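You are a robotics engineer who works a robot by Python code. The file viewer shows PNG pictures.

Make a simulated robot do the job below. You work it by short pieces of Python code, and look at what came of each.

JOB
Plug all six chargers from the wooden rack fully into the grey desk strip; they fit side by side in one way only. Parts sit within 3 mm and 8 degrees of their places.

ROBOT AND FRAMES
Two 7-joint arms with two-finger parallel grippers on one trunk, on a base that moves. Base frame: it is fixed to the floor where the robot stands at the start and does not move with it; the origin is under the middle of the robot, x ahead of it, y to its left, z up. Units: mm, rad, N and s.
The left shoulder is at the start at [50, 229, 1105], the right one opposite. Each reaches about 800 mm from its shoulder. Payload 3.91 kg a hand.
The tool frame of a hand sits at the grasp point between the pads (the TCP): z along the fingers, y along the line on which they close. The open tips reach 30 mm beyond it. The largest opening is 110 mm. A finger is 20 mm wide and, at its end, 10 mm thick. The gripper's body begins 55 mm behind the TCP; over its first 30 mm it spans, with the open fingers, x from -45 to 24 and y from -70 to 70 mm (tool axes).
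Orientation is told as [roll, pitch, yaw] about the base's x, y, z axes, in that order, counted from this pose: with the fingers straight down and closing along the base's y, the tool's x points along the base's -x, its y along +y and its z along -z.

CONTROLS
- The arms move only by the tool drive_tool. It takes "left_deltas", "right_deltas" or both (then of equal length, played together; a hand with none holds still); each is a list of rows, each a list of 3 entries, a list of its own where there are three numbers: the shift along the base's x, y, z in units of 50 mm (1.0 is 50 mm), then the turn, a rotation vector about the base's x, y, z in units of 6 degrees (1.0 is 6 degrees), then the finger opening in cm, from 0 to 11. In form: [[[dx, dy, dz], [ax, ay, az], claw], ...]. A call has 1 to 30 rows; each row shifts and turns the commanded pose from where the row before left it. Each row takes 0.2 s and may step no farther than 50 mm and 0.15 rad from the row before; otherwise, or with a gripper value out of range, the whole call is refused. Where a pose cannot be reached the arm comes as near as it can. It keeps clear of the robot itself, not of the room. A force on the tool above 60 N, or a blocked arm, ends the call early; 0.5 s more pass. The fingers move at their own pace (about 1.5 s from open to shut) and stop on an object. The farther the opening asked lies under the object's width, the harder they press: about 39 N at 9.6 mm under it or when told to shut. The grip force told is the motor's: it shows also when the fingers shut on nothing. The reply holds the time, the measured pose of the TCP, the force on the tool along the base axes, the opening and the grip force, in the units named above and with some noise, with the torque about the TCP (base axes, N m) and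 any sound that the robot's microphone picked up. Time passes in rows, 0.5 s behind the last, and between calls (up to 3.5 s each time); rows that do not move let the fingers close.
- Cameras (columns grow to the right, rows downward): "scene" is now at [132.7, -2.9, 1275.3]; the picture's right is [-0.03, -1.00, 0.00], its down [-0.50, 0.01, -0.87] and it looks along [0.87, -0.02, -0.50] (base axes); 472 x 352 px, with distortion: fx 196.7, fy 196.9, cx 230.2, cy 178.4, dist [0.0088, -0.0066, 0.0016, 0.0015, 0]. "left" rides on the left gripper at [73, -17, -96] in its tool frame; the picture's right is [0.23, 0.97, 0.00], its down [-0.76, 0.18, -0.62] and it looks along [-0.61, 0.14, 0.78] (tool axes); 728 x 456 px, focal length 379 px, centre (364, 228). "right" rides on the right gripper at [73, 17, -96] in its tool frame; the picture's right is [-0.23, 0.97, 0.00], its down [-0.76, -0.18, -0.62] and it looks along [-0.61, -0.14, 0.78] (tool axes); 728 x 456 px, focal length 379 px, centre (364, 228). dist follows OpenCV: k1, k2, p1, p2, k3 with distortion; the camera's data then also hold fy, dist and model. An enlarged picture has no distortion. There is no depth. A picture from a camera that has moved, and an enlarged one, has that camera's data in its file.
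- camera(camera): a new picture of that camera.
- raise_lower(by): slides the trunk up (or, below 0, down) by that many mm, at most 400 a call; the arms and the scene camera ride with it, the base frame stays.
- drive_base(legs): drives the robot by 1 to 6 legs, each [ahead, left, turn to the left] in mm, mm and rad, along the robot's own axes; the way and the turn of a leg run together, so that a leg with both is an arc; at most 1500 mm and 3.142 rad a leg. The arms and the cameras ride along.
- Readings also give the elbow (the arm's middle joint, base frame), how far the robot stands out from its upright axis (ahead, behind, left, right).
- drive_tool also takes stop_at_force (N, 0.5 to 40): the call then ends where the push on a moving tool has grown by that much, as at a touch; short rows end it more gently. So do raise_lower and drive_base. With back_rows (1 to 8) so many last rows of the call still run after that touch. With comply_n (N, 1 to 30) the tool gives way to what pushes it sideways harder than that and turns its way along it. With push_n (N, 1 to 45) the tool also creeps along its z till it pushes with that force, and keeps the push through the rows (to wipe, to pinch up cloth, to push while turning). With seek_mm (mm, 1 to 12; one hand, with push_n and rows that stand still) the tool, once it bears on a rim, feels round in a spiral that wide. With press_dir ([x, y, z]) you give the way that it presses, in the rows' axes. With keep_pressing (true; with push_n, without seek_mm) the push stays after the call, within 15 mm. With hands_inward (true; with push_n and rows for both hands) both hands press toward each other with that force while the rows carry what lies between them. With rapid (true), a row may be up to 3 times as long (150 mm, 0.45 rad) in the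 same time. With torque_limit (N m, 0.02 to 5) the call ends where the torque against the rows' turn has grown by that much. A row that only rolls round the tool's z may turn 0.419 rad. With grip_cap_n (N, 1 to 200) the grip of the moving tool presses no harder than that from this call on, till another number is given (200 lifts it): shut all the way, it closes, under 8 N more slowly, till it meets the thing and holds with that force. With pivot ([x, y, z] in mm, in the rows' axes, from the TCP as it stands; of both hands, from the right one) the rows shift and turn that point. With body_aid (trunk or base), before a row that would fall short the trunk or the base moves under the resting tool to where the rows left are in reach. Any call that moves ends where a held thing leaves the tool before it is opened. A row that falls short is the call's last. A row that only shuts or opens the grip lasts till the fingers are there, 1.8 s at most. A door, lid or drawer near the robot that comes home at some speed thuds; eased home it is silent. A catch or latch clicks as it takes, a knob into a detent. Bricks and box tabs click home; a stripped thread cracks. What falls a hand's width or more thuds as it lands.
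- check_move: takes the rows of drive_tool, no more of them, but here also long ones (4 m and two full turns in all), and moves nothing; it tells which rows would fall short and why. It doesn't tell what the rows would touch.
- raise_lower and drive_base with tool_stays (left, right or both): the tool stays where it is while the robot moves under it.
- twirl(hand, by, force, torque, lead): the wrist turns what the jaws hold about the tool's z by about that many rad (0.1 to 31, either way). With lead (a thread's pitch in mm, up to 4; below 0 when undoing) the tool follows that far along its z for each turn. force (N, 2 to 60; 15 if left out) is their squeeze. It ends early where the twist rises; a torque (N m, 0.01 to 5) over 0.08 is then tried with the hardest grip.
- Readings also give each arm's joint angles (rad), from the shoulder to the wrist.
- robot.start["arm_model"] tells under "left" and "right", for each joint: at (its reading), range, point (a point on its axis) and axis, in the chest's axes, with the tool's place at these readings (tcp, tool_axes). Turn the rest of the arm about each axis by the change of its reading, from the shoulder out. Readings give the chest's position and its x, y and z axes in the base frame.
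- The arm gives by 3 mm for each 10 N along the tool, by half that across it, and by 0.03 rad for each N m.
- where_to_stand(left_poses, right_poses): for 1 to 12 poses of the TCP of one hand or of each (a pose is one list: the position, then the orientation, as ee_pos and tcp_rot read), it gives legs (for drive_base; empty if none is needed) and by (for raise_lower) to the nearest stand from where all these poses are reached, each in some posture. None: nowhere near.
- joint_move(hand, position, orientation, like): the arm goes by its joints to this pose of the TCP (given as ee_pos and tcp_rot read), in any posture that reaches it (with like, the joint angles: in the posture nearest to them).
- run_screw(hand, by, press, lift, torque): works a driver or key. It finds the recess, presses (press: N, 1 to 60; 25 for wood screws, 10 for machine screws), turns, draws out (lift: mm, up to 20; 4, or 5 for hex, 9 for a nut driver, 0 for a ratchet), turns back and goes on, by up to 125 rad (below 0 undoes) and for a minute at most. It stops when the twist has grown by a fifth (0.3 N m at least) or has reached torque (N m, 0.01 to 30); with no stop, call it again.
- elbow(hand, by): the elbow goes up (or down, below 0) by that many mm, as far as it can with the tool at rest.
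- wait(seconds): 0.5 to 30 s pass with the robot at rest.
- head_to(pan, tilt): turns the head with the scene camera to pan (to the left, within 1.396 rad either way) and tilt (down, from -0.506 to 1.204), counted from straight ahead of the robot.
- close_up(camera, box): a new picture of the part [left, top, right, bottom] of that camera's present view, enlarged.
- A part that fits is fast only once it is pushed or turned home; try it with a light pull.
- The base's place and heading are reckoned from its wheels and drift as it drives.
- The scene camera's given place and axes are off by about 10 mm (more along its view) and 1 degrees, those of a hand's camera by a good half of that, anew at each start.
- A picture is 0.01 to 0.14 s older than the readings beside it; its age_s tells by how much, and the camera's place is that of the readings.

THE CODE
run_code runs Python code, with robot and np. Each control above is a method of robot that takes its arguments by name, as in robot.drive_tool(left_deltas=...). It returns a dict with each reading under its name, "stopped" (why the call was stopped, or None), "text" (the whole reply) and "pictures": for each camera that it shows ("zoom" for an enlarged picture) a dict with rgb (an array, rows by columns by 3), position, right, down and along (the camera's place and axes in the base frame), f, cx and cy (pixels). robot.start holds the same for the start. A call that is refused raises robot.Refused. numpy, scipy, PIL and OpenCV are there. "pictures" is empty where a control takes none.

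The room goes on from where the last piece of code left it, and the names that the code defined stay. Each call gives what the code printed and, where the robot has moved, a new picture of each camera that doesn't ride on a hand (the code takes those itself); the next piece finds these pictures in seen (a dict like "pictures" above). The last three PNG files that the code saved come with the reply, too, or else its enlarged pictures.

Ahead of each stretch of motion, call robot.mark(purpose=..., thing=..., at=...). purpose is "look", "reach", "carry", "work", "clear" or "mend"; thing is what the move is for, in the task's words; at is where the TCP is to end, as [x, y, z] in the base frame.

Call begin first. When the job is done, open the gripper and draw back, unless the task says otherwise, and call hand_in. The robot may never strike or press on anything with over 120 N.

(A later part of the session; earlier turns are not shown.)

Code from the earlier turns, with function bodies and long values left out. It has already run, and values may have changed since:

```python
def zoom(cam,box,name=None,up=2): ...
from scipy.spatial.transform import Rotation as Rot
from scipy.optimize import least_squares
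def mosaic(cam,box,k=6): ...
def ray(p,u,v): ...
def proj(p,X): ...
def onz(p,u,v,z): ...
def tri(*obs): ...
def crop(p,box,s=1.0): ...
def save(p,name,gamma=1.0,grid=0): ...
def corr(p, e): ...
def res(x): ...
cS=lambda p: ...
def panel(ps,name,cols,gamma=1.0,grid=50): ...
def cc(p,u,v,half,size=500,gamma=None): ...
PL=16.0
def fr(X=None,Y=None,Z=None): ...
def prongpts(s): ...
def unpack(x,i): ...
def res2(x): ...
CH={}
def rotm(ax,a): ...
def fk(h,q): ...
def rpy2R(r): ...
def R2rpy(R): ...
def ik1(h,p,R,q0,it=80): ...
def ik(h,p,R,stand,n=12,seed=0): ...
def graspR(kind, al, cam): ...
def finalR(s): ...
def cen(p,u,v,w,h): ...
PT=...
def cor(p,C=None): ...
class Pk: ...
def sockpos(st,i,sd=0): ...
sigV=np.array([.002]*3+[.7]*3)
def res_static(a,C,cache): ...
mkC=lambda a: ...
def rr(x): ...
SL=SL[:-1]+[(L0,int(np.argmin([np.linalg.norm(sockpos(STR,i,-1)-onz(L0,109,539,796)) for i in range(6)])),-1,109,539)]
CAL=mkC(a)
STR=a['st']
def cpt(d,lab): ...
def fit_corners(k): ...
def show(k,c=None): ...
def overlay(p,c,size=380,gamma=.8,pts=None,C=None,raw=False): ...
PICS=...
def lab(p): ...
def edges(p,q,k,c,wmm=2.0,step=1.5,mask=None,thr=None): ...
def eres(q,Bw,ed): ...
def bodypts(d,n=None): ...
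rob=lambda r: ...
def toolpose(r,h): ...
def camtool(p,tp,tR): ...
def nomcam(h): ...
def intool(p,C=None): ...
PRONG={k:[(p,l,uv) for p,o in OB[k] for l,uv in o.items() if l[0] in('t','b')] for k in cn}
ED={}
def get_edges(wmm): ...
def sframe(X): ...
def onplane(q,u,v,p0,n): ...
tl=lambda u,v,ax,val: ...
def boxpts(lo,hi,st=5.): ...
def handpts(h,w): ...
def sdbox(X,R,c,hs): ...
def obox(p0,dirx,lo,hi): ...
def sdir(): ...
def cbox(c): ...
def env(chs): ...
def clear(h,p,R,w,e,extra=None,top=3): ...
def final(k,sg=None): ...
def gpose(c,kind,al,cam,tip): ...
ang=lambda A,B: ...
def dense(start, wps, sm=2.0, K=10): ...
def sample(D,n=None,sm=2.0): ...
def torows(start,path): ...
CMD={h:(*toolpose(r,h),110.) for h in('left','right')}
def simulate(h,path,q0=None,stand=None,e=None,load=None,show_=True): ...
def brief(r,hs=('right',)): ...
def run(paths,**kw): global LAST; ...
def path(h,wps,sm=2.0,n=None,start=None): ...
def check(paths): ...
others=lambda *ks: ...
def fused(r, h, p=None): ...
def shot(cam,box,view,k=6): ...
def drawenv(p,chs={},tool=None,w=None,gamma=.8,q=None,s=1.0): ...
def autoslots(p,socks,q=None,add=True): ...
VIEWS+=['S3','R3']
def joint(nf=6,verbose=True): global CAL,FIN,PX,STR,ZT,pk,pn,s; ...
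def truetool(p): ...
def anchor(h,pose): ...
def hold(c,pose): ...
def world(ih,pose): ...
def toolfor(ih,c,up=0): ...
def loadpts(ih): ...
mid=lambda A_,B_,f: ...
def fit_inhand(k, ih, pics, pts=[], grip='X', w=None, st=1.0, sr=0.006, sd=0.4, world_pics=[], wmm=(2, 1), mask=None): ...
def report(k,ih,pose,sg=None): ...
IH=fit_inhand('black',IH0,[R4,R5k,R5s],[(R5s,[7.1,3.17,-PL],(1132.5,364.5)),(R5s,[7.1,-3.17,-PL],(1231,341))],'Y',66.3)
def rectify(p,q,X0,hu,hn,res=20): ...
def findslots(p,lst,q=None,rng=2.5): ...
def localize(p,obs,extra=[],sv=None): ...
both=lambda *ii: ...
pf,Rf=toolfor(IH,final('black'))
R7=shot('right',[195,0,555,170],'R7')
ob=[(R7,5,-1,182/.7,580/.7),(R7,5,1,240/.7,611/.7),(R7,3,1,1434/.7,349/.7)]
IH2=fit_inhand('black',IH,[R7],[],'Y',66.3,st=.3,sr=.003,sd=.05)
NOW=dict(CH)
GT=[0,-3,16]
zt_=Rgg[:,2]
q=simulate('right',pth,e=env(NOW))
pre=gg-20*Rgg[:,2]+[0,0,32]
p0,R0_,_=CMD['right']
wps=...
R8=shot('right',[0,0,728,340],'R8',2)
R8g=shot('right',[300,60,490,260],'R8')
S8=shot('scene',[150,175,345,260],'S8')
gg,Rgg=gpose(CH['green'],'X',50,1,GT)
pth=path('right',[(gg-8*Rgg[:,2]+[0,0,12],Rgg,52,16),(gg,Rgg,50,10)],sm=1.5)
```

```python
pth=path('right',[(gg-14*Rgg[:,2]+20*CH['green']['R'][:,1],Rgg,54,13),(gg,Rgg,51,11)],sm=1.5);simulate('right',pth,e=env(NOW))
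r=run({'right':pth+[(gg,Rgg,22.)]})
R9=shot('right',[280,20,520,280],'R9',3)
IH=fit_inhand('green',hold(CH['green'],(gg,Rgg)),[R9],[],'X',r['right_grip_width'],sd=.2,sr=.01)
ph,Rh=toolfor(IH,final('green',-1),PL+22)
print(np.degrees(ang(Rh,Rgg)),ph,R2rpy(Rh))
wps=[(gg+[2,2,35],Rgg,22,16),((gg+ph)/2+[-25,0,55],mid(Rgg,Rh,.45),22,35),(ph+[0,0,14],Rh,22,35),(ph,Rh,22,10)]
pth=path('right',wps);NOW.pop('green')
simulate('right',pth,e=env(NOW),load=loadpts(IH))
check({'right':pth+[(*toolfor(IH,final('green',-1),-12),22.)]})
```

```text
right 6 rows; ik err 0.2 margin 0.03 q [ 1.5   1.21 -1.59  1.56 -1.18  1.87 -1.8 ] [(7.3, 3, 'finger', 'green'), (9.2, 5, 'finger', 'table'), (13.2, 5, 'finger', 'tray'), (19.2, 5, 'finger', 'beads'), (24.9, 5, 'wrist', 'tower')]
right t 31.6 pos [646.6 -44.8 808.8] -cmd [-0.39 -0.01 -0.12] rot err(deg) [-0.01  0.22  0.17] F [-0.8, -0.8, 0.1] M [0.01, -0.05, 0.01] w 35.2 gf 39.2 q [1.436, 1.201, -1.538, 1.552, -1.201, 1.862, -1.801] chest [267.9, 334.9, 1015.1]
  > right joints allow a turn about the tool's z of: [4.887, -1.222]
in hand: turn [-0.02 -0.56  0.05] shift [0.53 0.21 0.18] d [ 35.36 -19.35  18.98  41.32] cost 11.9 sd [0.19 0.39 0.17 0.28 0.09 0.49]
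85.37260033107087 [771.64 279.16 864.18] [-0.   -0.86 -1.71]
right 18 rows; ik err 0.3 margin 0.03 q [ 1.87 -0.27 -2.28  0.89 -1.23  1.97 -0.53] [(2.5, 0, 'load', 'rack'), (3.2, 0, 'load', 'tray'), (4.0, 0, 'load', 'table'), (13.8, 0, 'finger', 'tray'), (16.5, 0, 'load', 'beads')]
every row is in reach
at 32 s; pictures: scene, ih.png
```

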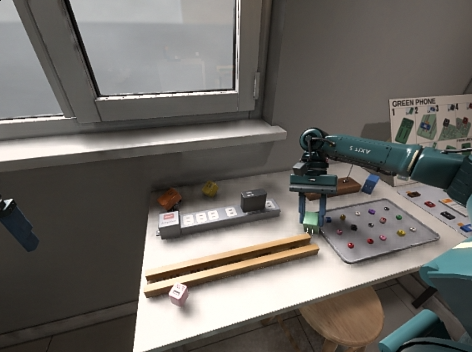

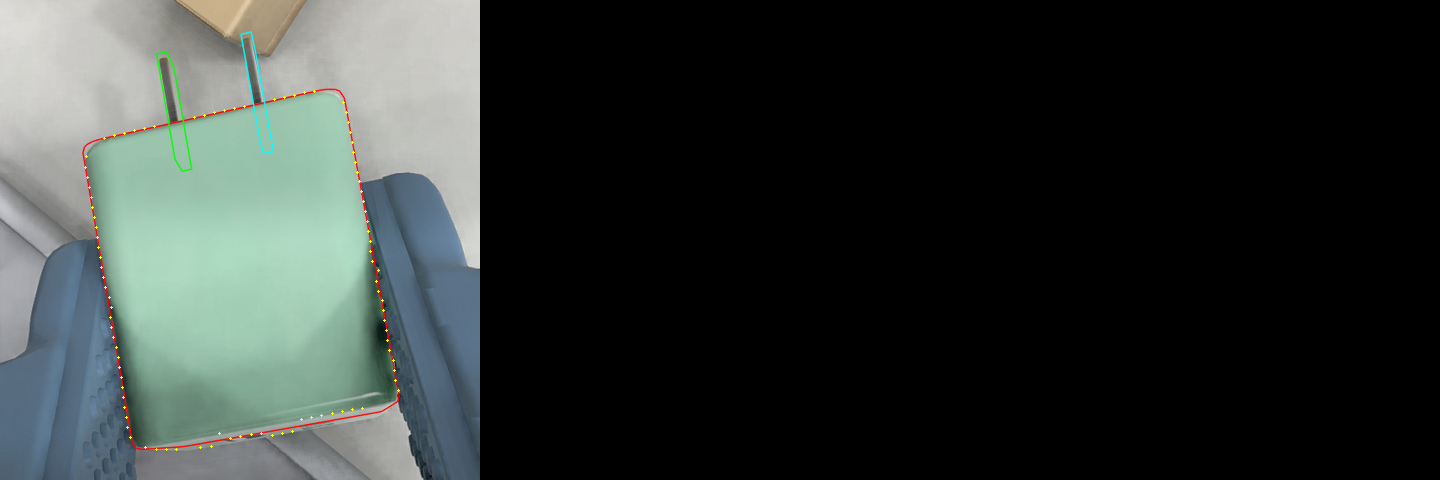

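```python
IH0=hold(CH['green'],(gg,Rgg));IH=IH0
ph,Rh=toolfor(IH,final('green',-1),PL+16)
wps=[(gg+[2,0,35],Rgg,22,16),((gg+ph)/2+[-25,0,60],mid(Rgg,Rh,.45),22,35),(ph+[0,-3,20],Rh,22,35),(ph,Rh,22,10)]
pth=path('right',wps);simulate('right',pth[2:],e=env(NOW),load=loadpts(IH))
robot.mark(purpose='carry',thing='green charger to the first socket of the desk strip',at=toolfor(IH,final('green',-1))[0].tolist())
r=run({'right':pth})
R10=shot('right',[230,0,560,280],'R10',4);S10=shot('scene',[150,170,260,245],'S10')
save(drawenv(R10,{'g':world(IH,R10['tool']),'k':NOW['black']}),'a.png',1,100);save(drawenv(S10,{'g':world(IH,R10['tool'])},s=2.),'b.png',1,100)
```

```text
right 16 rows; ik err 0.2 margin 0.03 q [ 1.86 -0.28 -2.3   0.87 -1.22  1.97 -0.53] [(16.0, 15, 'load', 'strip'), (16.6, 15, 'load', 'head'), (22.0, 0, 'load', 'rack'), (24.8, 7, 'load', 'black'), (29.8, 0, 'load', 'tray')]
right t 35.9 pos [770.9 280.1 857.3] -cmd [-1.    0.41 -0.17] rot err(deg) [ 0.18 -0.21 -0.08] F [-1.1, -0.3, -0.6] M [0.03, -0.01, 0.04] w 35.2 gf 38.7 q [1.785, -0.248, -2.18, 0.873, -1.354, 2.012, -0.497] chest [269.1, 334.6, 1015.7]
  > right joints allow a turn about the tool's z of: [3.491, -2.443]
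at 36 s; pictures: scene, a.png, b.png
```

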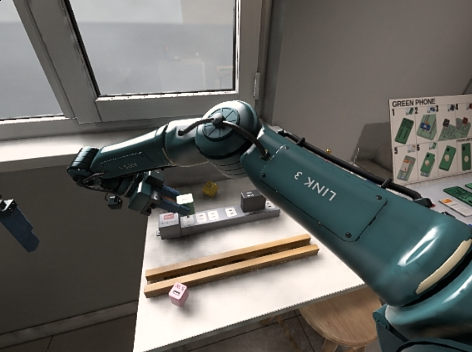

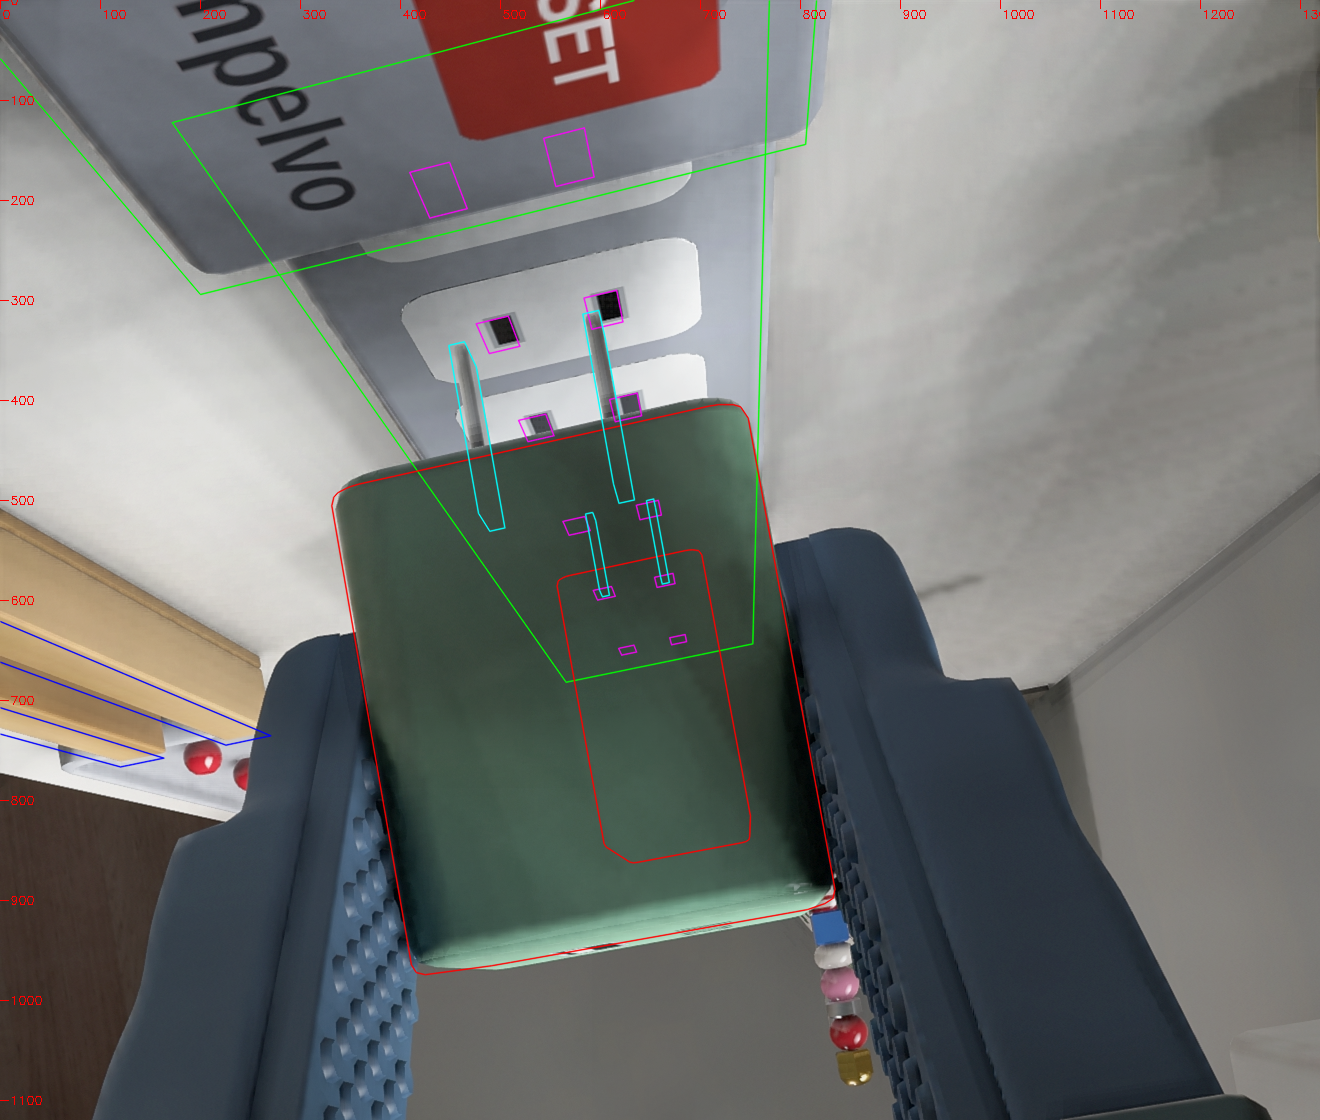

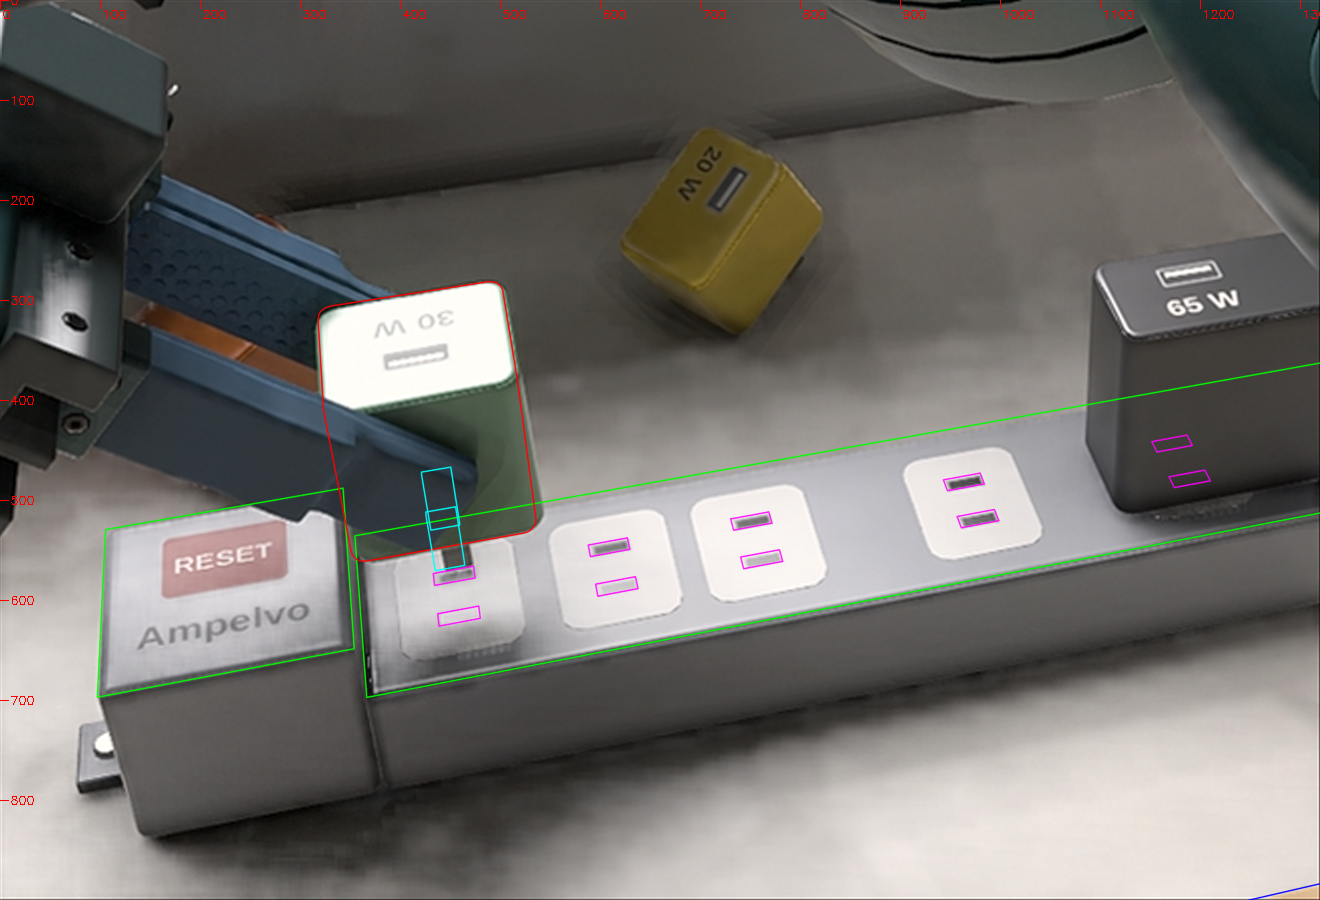

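```python
R10s=shot('right',[320,50,441,126],'R10')
save(crop(R10s,[0,0,726,456],2),'a.png',.8,100)
S10c=crop(S10,[140,120,460,350],4);save(S10c,'b.png',.7,100)
```

```text
at 36 s; pictures: a.png, b.png
```

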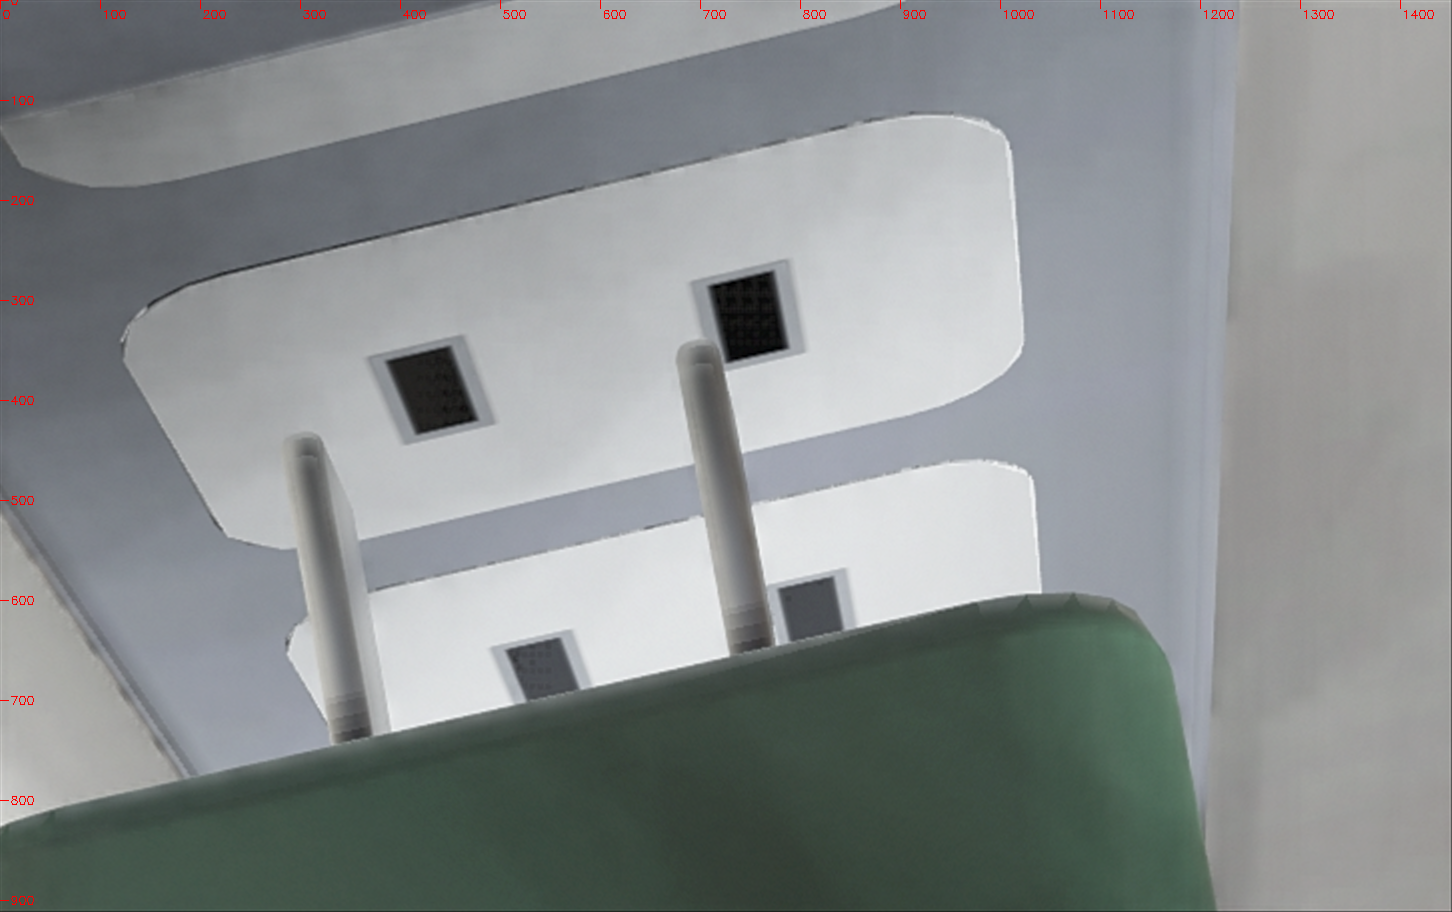

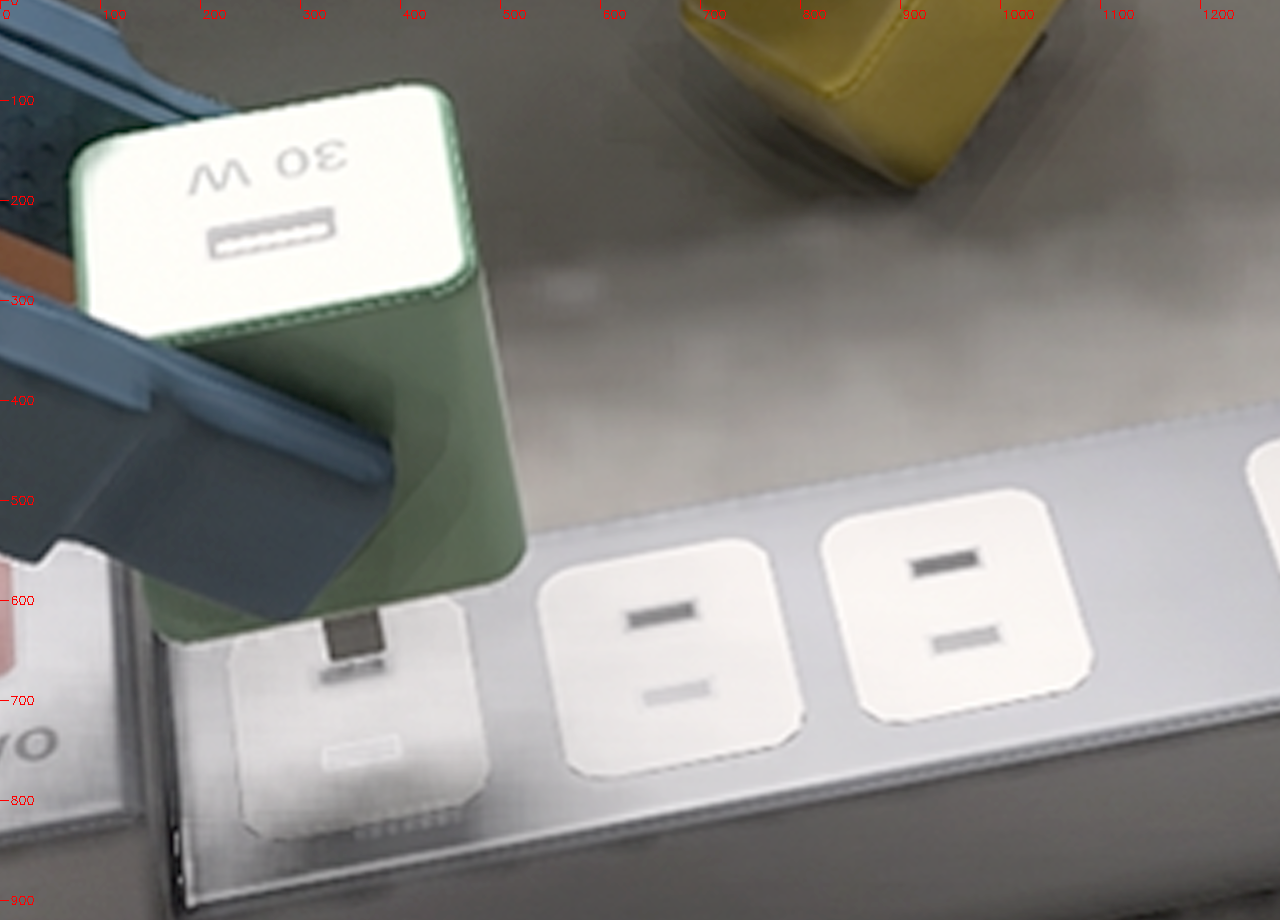

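```python
def fingermask(w,ih=None):
    # true where a finger stands between the camera (tool frame) and the charger's outline
    def m(q,x,Bt):
        o,d=ray(q,*x);L=np.linalg.norm(Bt-o);ts=np.arange(max(0,L-70),L-1.5,1.);X=o+ts[:,None]*d
        return bool(((np.abs(X[:,0])<11.5)&(np.abs(X[:,1])>w/2-.3)&(np.abs(X[:,1])<w/2+16)&(X[:,2]<31.5)).any() or ((X[:,2]<-54)&(X[:,2]>-106)&(X[:,0]>-46)&(X[:,0]<25)&(np.abs(X[:,1])<59)).any())
    return m
def cam_in(q,t,R):
    q=dict(q);q['position']=R.T@(q['position']-t)
    for a in('right','down','along'):q[a]=R.T@q[a]
    return q
def fit_all(k,ih0,hp,wp,pts,wpts,grip='X',w=None,st=1.5,sr=.03,sd=.15,wmm=(2,1),skip=None,name='ih.png'):
    # hp: pictures of the holding hand; wp: other pictures; pts: (pic, charger point, pixel, sigma px); wpts: (pic, world point, pixel, sigma px)
    views=[]
    for p in hp+wp+[a[0] for a in pts+wpts]:
        if p['view'] not in views: views.append(p['view'])
    h0=hp[0];C=dict(CAL);C['V']=dict(CAL['V']);gi=0 if grip=='X' else 1;allp=list({id(p):p for p in hp+wp+[a[0] for a in pts+wpts]}.values());fm=fingermask(w)
    qt0=intool(h0);Rt=np.stack([qt0['right'],qt0['down'],qt0['along']],1);qts={id(p):intool(p) for p in allp if p['view']==h0['view']}
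    def state(x):
        for i,v in enumerate(views): C['V'][v]=x[10+6*i:16+6*i]
        qw={id(p):cor(p,C) for p in allp};q=qw[id(h0)];R=np.stack([q['right'],q['down'],q['along']],1)@Rt.T;t=q['position']-R@qt0['position']
        qt={id(p):(qts[id(p)] if id(p) in qts else cam_in(qw[id(p)],t,R)) for p in allp}
        return dict(R=Rot.from_rotvec(x[:3]).as_matrix()@ih0['R'],t=ih0['t']+x[3:6],d=ih0['d']+x[6:10]),qw,qt,(t,R)
    x=np.zeros(10+6*len(views));es=[]
    def f(x):
        c,qw,qt,_=state(x);R,t,d=c['R'],c['t'],c['d'];Bw=bodypts(d)@R.T+t
        r=[x[:3]/sr,x[3:6]/st,x[6:10]/sd,(x[10:].reshape(-1,6)/sigV).ravel()]
        ctr=R@[0,(d[1]+d[2])/2,d[3]/2]+t;r.append([ctr[1]/.4,R[0,gi]/.005,R[2,gi]/.005,((d[0] if gi==0 else d[2]-d[1])-w)/.3])
        for p,ed,sc in es:
            if len(ed): r.append(rob(eres(qt[id(p)],Bw,ed)/max(.8,.15*sc))*.45)
        for p,X,uv,sg in pts: r.append((proj(qt[id(p)],R@np.array(X,float)+t)-uv)/sg)
        for p,X,uv,sg in wpts: r.append((proj(qw[id(p)],X)-uv)/sg)
        return np.concatenate(r)
    x=least_squares(f,x,x_scale='jac').x
    for wm in wmm:
        c,qw,qt,_=state(x);es=[];Bw=bodypts(c['d'])@c['R'].T+c['t']
        for p in hp+wp:
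            ed,sc=edges(p,qt[id(p)],k,c,wm,1.5)
            keep=[not fm(qt[id(p)],e[3:5],Bw[int(e[0])]*(1-e[2])+Bw[int(e[1])]*e[2]) and not(skip and skip(p,e[3:5])) for e in ed];es.append((p,ed[keep] if len(ed) else ed,sc))
        s_=least_squares(f,x,x_scale='jac');x=s_.x
    c,qw,qt,pose=state(x);CAL['V'].update({v:C['V'][v].copy() for v in views})
    print('in hand: turn',np.degrees(x[:3]),'shift',x[3:6],'d',c['d'],'cost %.1f'%s_.cost,'sd',np.sqrt(np.diag(np.linalg.inv(s_.jac.T@s_.jac)))[:6]*([57.3]*3+[1]*3));print(' V',views,x[10:].reshape(-1,6)*([57.3]*3+[1]*3))
    print(' pts',[np.round(proj(qt[id(p)],c['R']@np.array(X,float)+c['t'])-uv,1).tolist() for p,X,uv,sg in pts],' world',[np.round(proj(qw[id(p)],X)-uv,1).tolist() for p,X,uv,sg in wpts])
    panel([overlay({**qt[id(p)],'rgb':p['rgb']},c,600,pts=ed[:,3:5],raw=True,gamma=.7) for p,ed,sc in es],name,min(3,len(es)),grid=0)
    return c,pose
U,N=sdir();sp=lambda i,sd,du=0:sockpos(STR,i,sd)+sdir()[0]*du
wpts=[(R10s,sp(1,-1),(216.2,194.9),1),(R10s,sp(1,1),(374,158.3),1),(R10s,sp(2,-1,-4.5),(265.2,319.2),1.2),(R10s,sp(2,1,-4.5),(403,288.5),1.2)]
wpts+=[(S10c,sp(i,sd),uv,2) for i,sd,uv in[(0,-1,(362,751)),(1,1,(661,614)),(1,-1,(676,692)),(2,1,(945,562)),(2,-1,(966,639))]]
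pts=[(R10s,[-6.35,2.8,-PL],(151,215.5),1),(R10s,[6.35,2.8,-PL],(348.5,169.5),1),(S10c,[-7.1,0,-PL],(358.5,656.5),2)]
IH,tt=fit_all('green',IH0,[R10],[S10],pts,wpts,'X',35.3)
report('green',IH,tt,-1);print(tt[0]-CMD['right'][0])
```

```text
in hand: turn [-0.03 -2.03  0.01] shift [-0.05  0.18  0.56] d [ 35.48 -19.48  19.01  41.44] cost 13.3 sd [0.15 0.21 0.19 0.1  0.05 0.27]
 V ['R10', 'S10'] [[ 0.01 -0.08 -0.09 -0.33  0.33  0.64]
 [ 0.03 -0.04 -0.08 -0.2   0.15  0.07]]
 pts [[-0.9, 0.6], [1.0, 0.1], [-0.0, -0.3]]  world [[-0.6, 0.4], [0.3, -0.7], [0.2, 0.4], [-0.3, -0.3], [-1.0, -0.3], [0.2, -0.5], [0.6, -0.1], [0.8, -0.5], [0.4, -1.1]]
green tip offset along/across/up [ 1.45 -1.14 16.06] turn (deg, about along/across/up) [ 0.15 -1.81 -0.14]
[-1.46 -0.42  0.45]
at 36 s; pictures: ih.png
```

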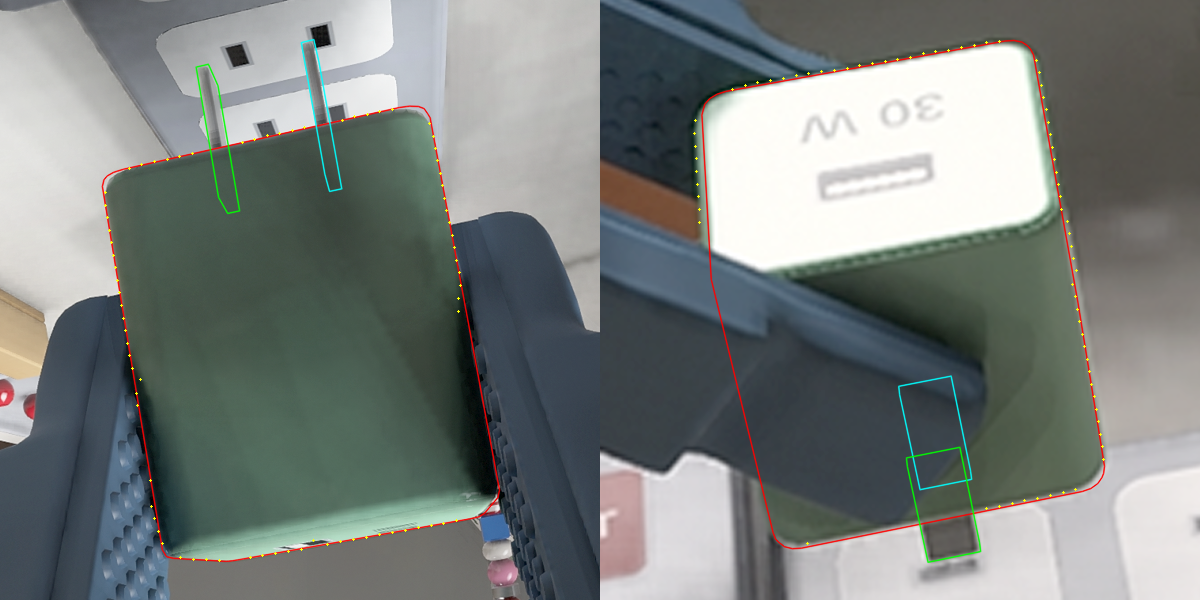

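```python
anchor('right',tt)
pf,Rf=toolfor(IH,final('green',-1))
pth=path('right',[(pf+[0,0,PL+7],Rf,22,4),(pf+[0,0,PL+1.5],Rf,22,4)],sm=1.2)
r=run({'right':pth})
R11=shot('right',[290,30,490,270],'R11',4);S11=shot('scene',[160,180,240,240],'S11')
S11c=crop(S11,[60,60,400,300],4);save(drawenv(S11c,{'g':world(IH,R11['tool'])},gamma=.7),'b.png',1,100);save(drawenv(R11,{'g':world(IH,R11['tool'])}),'a.png',1,100)
```

```text
anchor [-1.46 -0.42  0.45] [ 0.2  -0.16 -0.16]
right t 37.0 pos [771.9 279.6 844.3] -cmd [0.27 0.69 0.3 ] rot err(deg) [-0.19  0.16  0.  ] F [0.3, 0.3, -1.4] M [0.03, -0.05, 0.01] w 35.2 gf 38.9 q [1.773, -0.246, -2.203, 0.873, -1.335, 1.969, -0.496] chest [268.3, 334.2, 1017.5]
  > right joints allow a turn about the tool's z of: [3.491, -2.443]
at 37 s; pictures: scene, b.png, a.png
```

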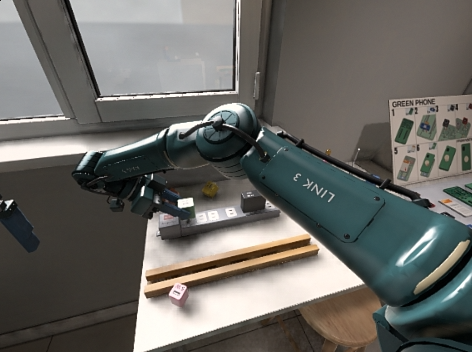

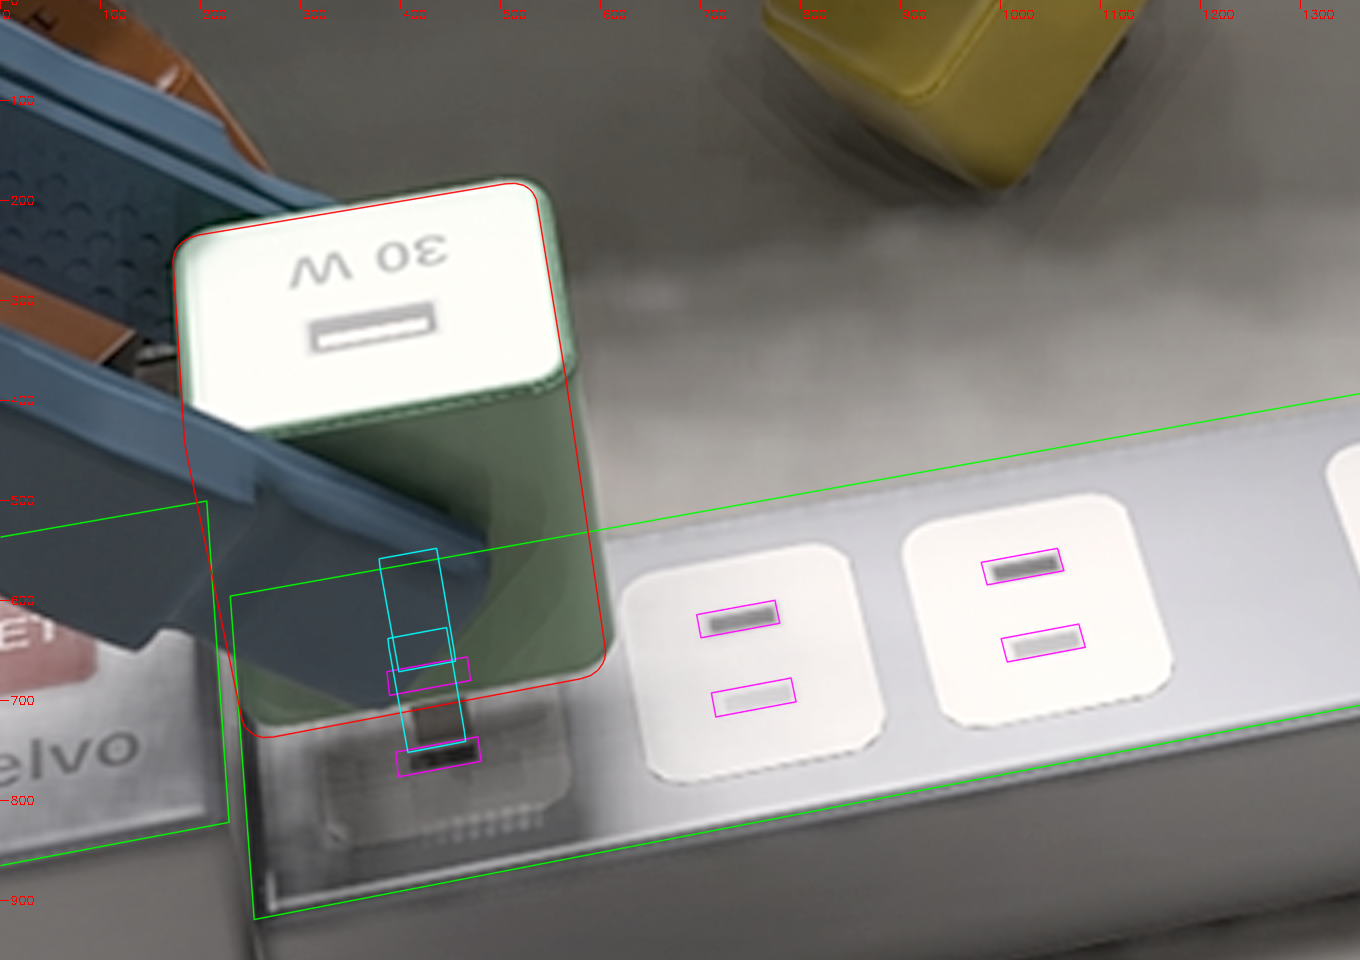

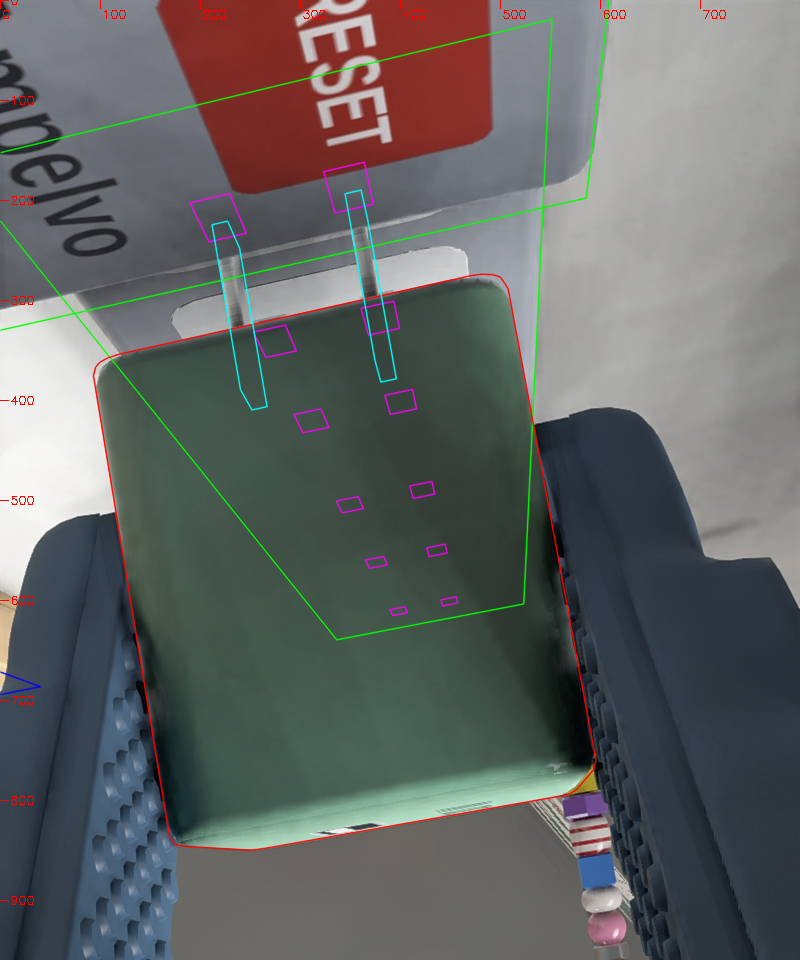

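```python
zs=STR[2]
pa,pb_=onz(cor(R10s),61,172.5,zs),onz(cor(R10s),504,72,zs);print(sframe(pa),sframe(pb_))
wpts=[(R11,pa,(172,317),1.5),(R11,pb_,(467,262),1.5)]+[(S11c,sp(i,sd),uv,2) for i,sd,uv in[(0,-1,(442,755)),(1,1,(742,619)),(1,-1,(757,696)),(2,1,(1025,567)),(2,-1,(1046,643))]]
IH1,tt=fit_all('green',IH,[R11],[S11],[(S11c,[-7.1,0,-PL],(443,741),3)],wpts,'X',35.3,st=.1,sr=.003,sd=.02)
report('green',IH1,tt,-1);print(tt[0]-CMD['right'][0])
```

```text
[ 24.77 -16.55   0.  ] [25.74 16.86  0.  ]
in hand: turn [-0.    0.   -0.02] shift [-0.02  0.   -0.01] d [ 35.47 -19.48  19.01  41.44] cost 12.4 sd [0.13 0.13 0.13 0.06 0.06 0.09]
 V ['R11', 'S11'] [[-0.03  0.03 -0.12  0.11  0.81  0.52]
 [ 0.02 -0.03 -0.07 -0.22  0.1  -0.05]]
 pts [[1.9, -0.9]]  world [[-0.3, 3.3], [-0.2, -3.3], [-0.3, 0.4], [-0.5, -0.9], [-0.0, 0.5], [0.8, -0.9], [0.5, -0.5]]
green tip offset along/across/up [0.62 0.21 2.75] turn (deg, about along/across/up) [-0.28 -0.32  0.02]
[ 0.41 -0.38  1.11]
at 37 s; pictures: ih.png
```

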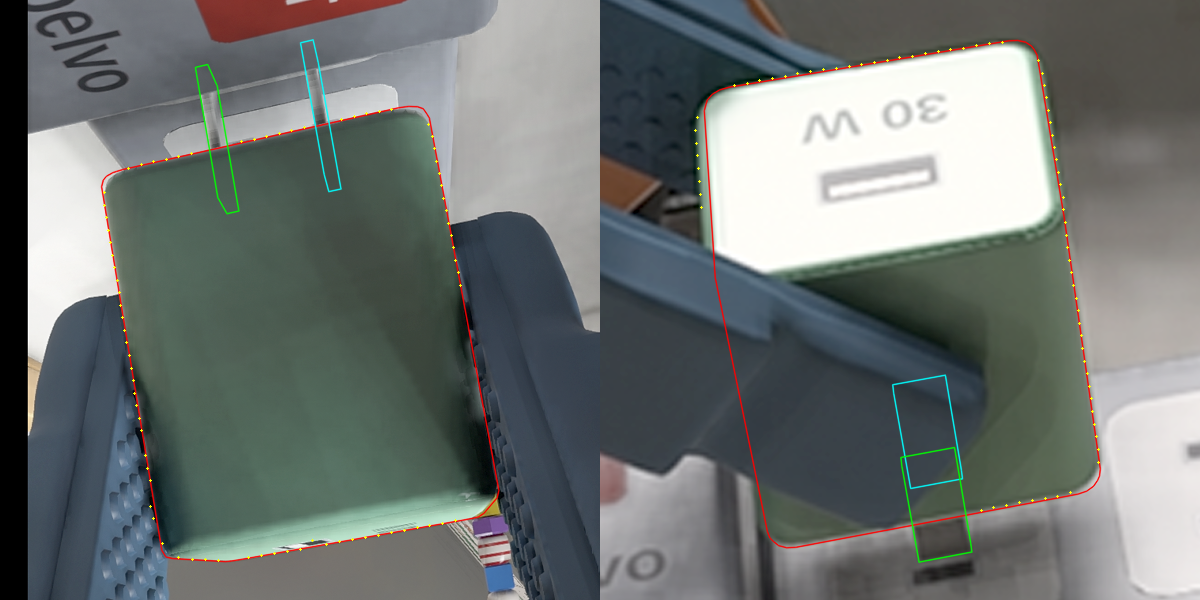

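```python
anchor('right',tt)
robot.mark(purpose='work',thing='push the green charger into the first socket',at=pf.tolist())
pth=[(pf+U*.15+[0,0,z],Rf,22.) for z in(17.5,15,12.5,9,5.5,2,-2)]
r=run({'right':pth},stop_at_force=20)
def seat(r,h='right'):
    p,R=toolpose(r,h);U,N=sdir();B=np.stack([U,N,[0,0,1]],1);print('from seat along/across/up',(p-pf)@B,'turn',np.degrees(Rot.from_matrix(R@Rf.T).as_rotvec())@B,'force',np.array(r[h+'_wrist_force'])@B)
seat(r)
S12=shot('scene',[160,180,240,240],'S12');save(crop(S12,[60,60,400,300],4),'b.png',.7,100)
```

```text
anchor [ 0.41 -0.38  1.11] [-0.28  0.31  0.  ]
right t 38.8 pos [770.9 281.  832. ] -cmd [-0.71  2.24  7.5 ] rot err(deg) [-0.74 -0.38  0.05] F [-0.4, 1.1, 17.5] M [-0.31, 0.12, -0.07] w 35.2 gf 39.0 q [1.74, -0.257, -2.213, 0.859, -1.353, 1.953, -0.485] chest [267.3, 333.8, 1017.7]
  > right joints allow a turn about the tool's z of: [3.491, -2.443]
from seat along/across/up [-1.97 -1.01  5.5 ] turn [ 0.48 -0.67  0.05] force [-1.03 -0.55 17.5 ]
at 39 s; pictures: scene, b.png
```

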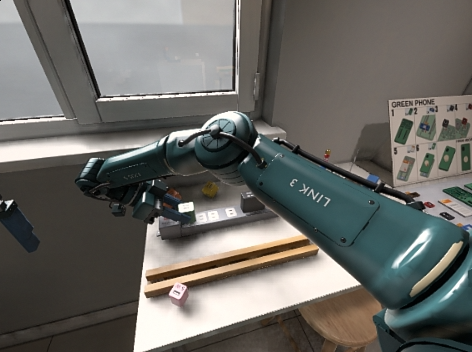

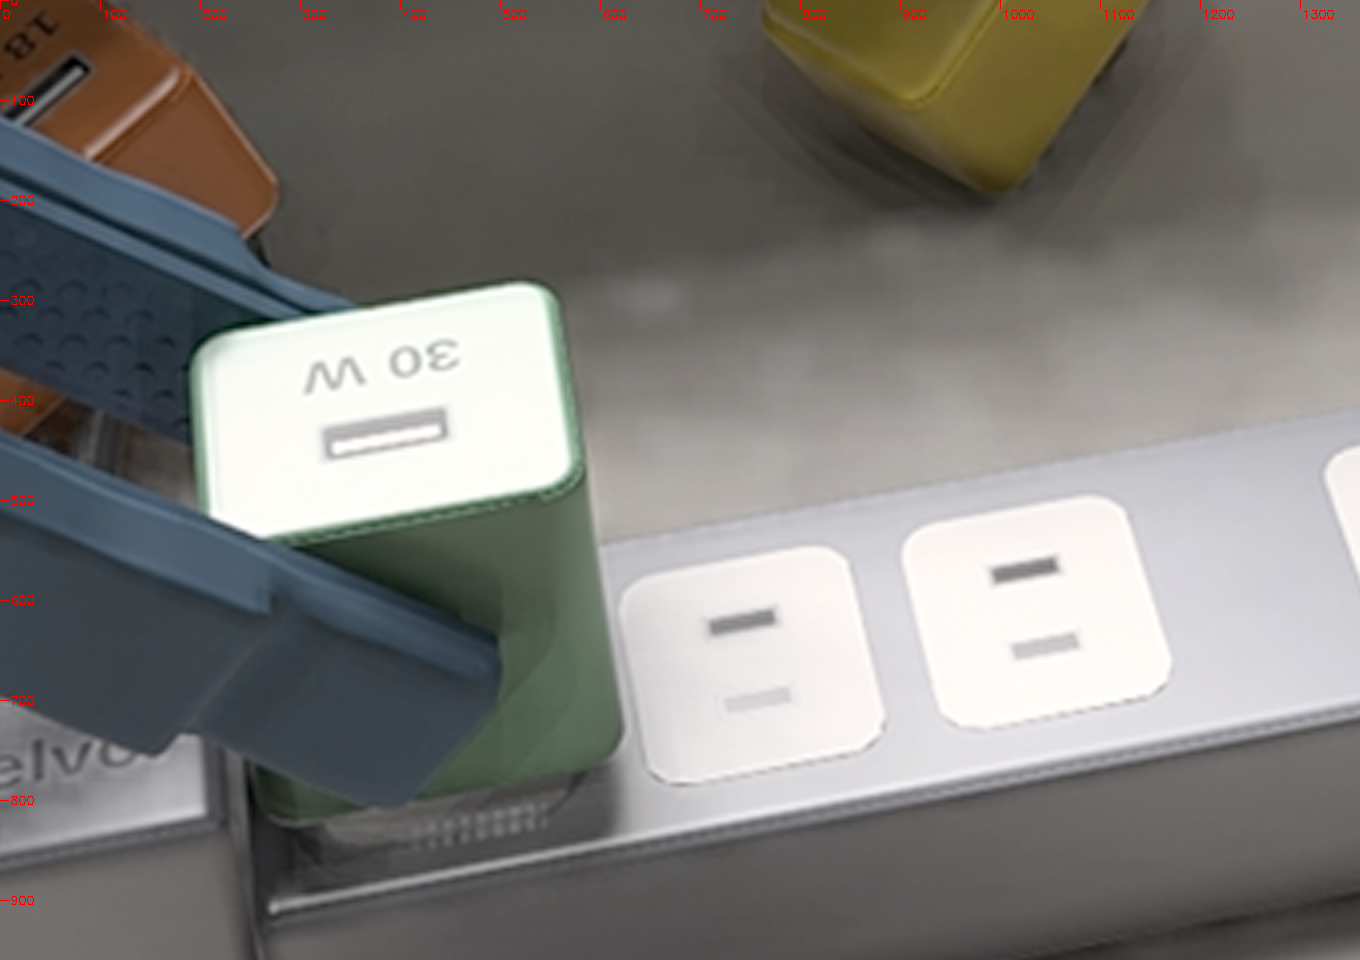

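```python
p0,R0_,_=CMD['right']
pth=[(p0+(U*1.8+N*.8+[0,0,-10.5])*f,Rot.from_rotvec(np.radians(-.6*U+.8*N)*f).as_matrix()@R0_,22.) for f in(.25,.5,.75,1)]
r=run({'right':pth},stop_at_force=20);seat(r)
S12=shot('scene',[160,180,240,240],'S12');save(drawenv(crop(S12,[60,60,400,300],4),{'g':final('green',-1)},gamma=.7),'b.png',1,100)
```

```text
right t 39.9 pos [772.9 280.3 825.8] -cmd [ 0.75  3.44 11.8 ] rot err(deg) [-0.98 -0.49 -0.  ] F [-4.3, 1.9, 29.9] M [-0.36, 0.03, 0.02] w 35.2 gf 39.2 q [1.728, -0.255, -2.213, 0.846, -1.354, 1.946, -0.492] chest [266.8, 335.7, 1017.4]
  > right joints allow a turn about the tool's z of: [3.491, -2.443]
  > heard: snap
from seat along/across/up [-1.56  1.06 -0.7 ] turn [ 0.02 -0.1  -0.  ] force [-1.28 -4.52 29.9 ]
at 40 s; pictures: scene, b.png
```

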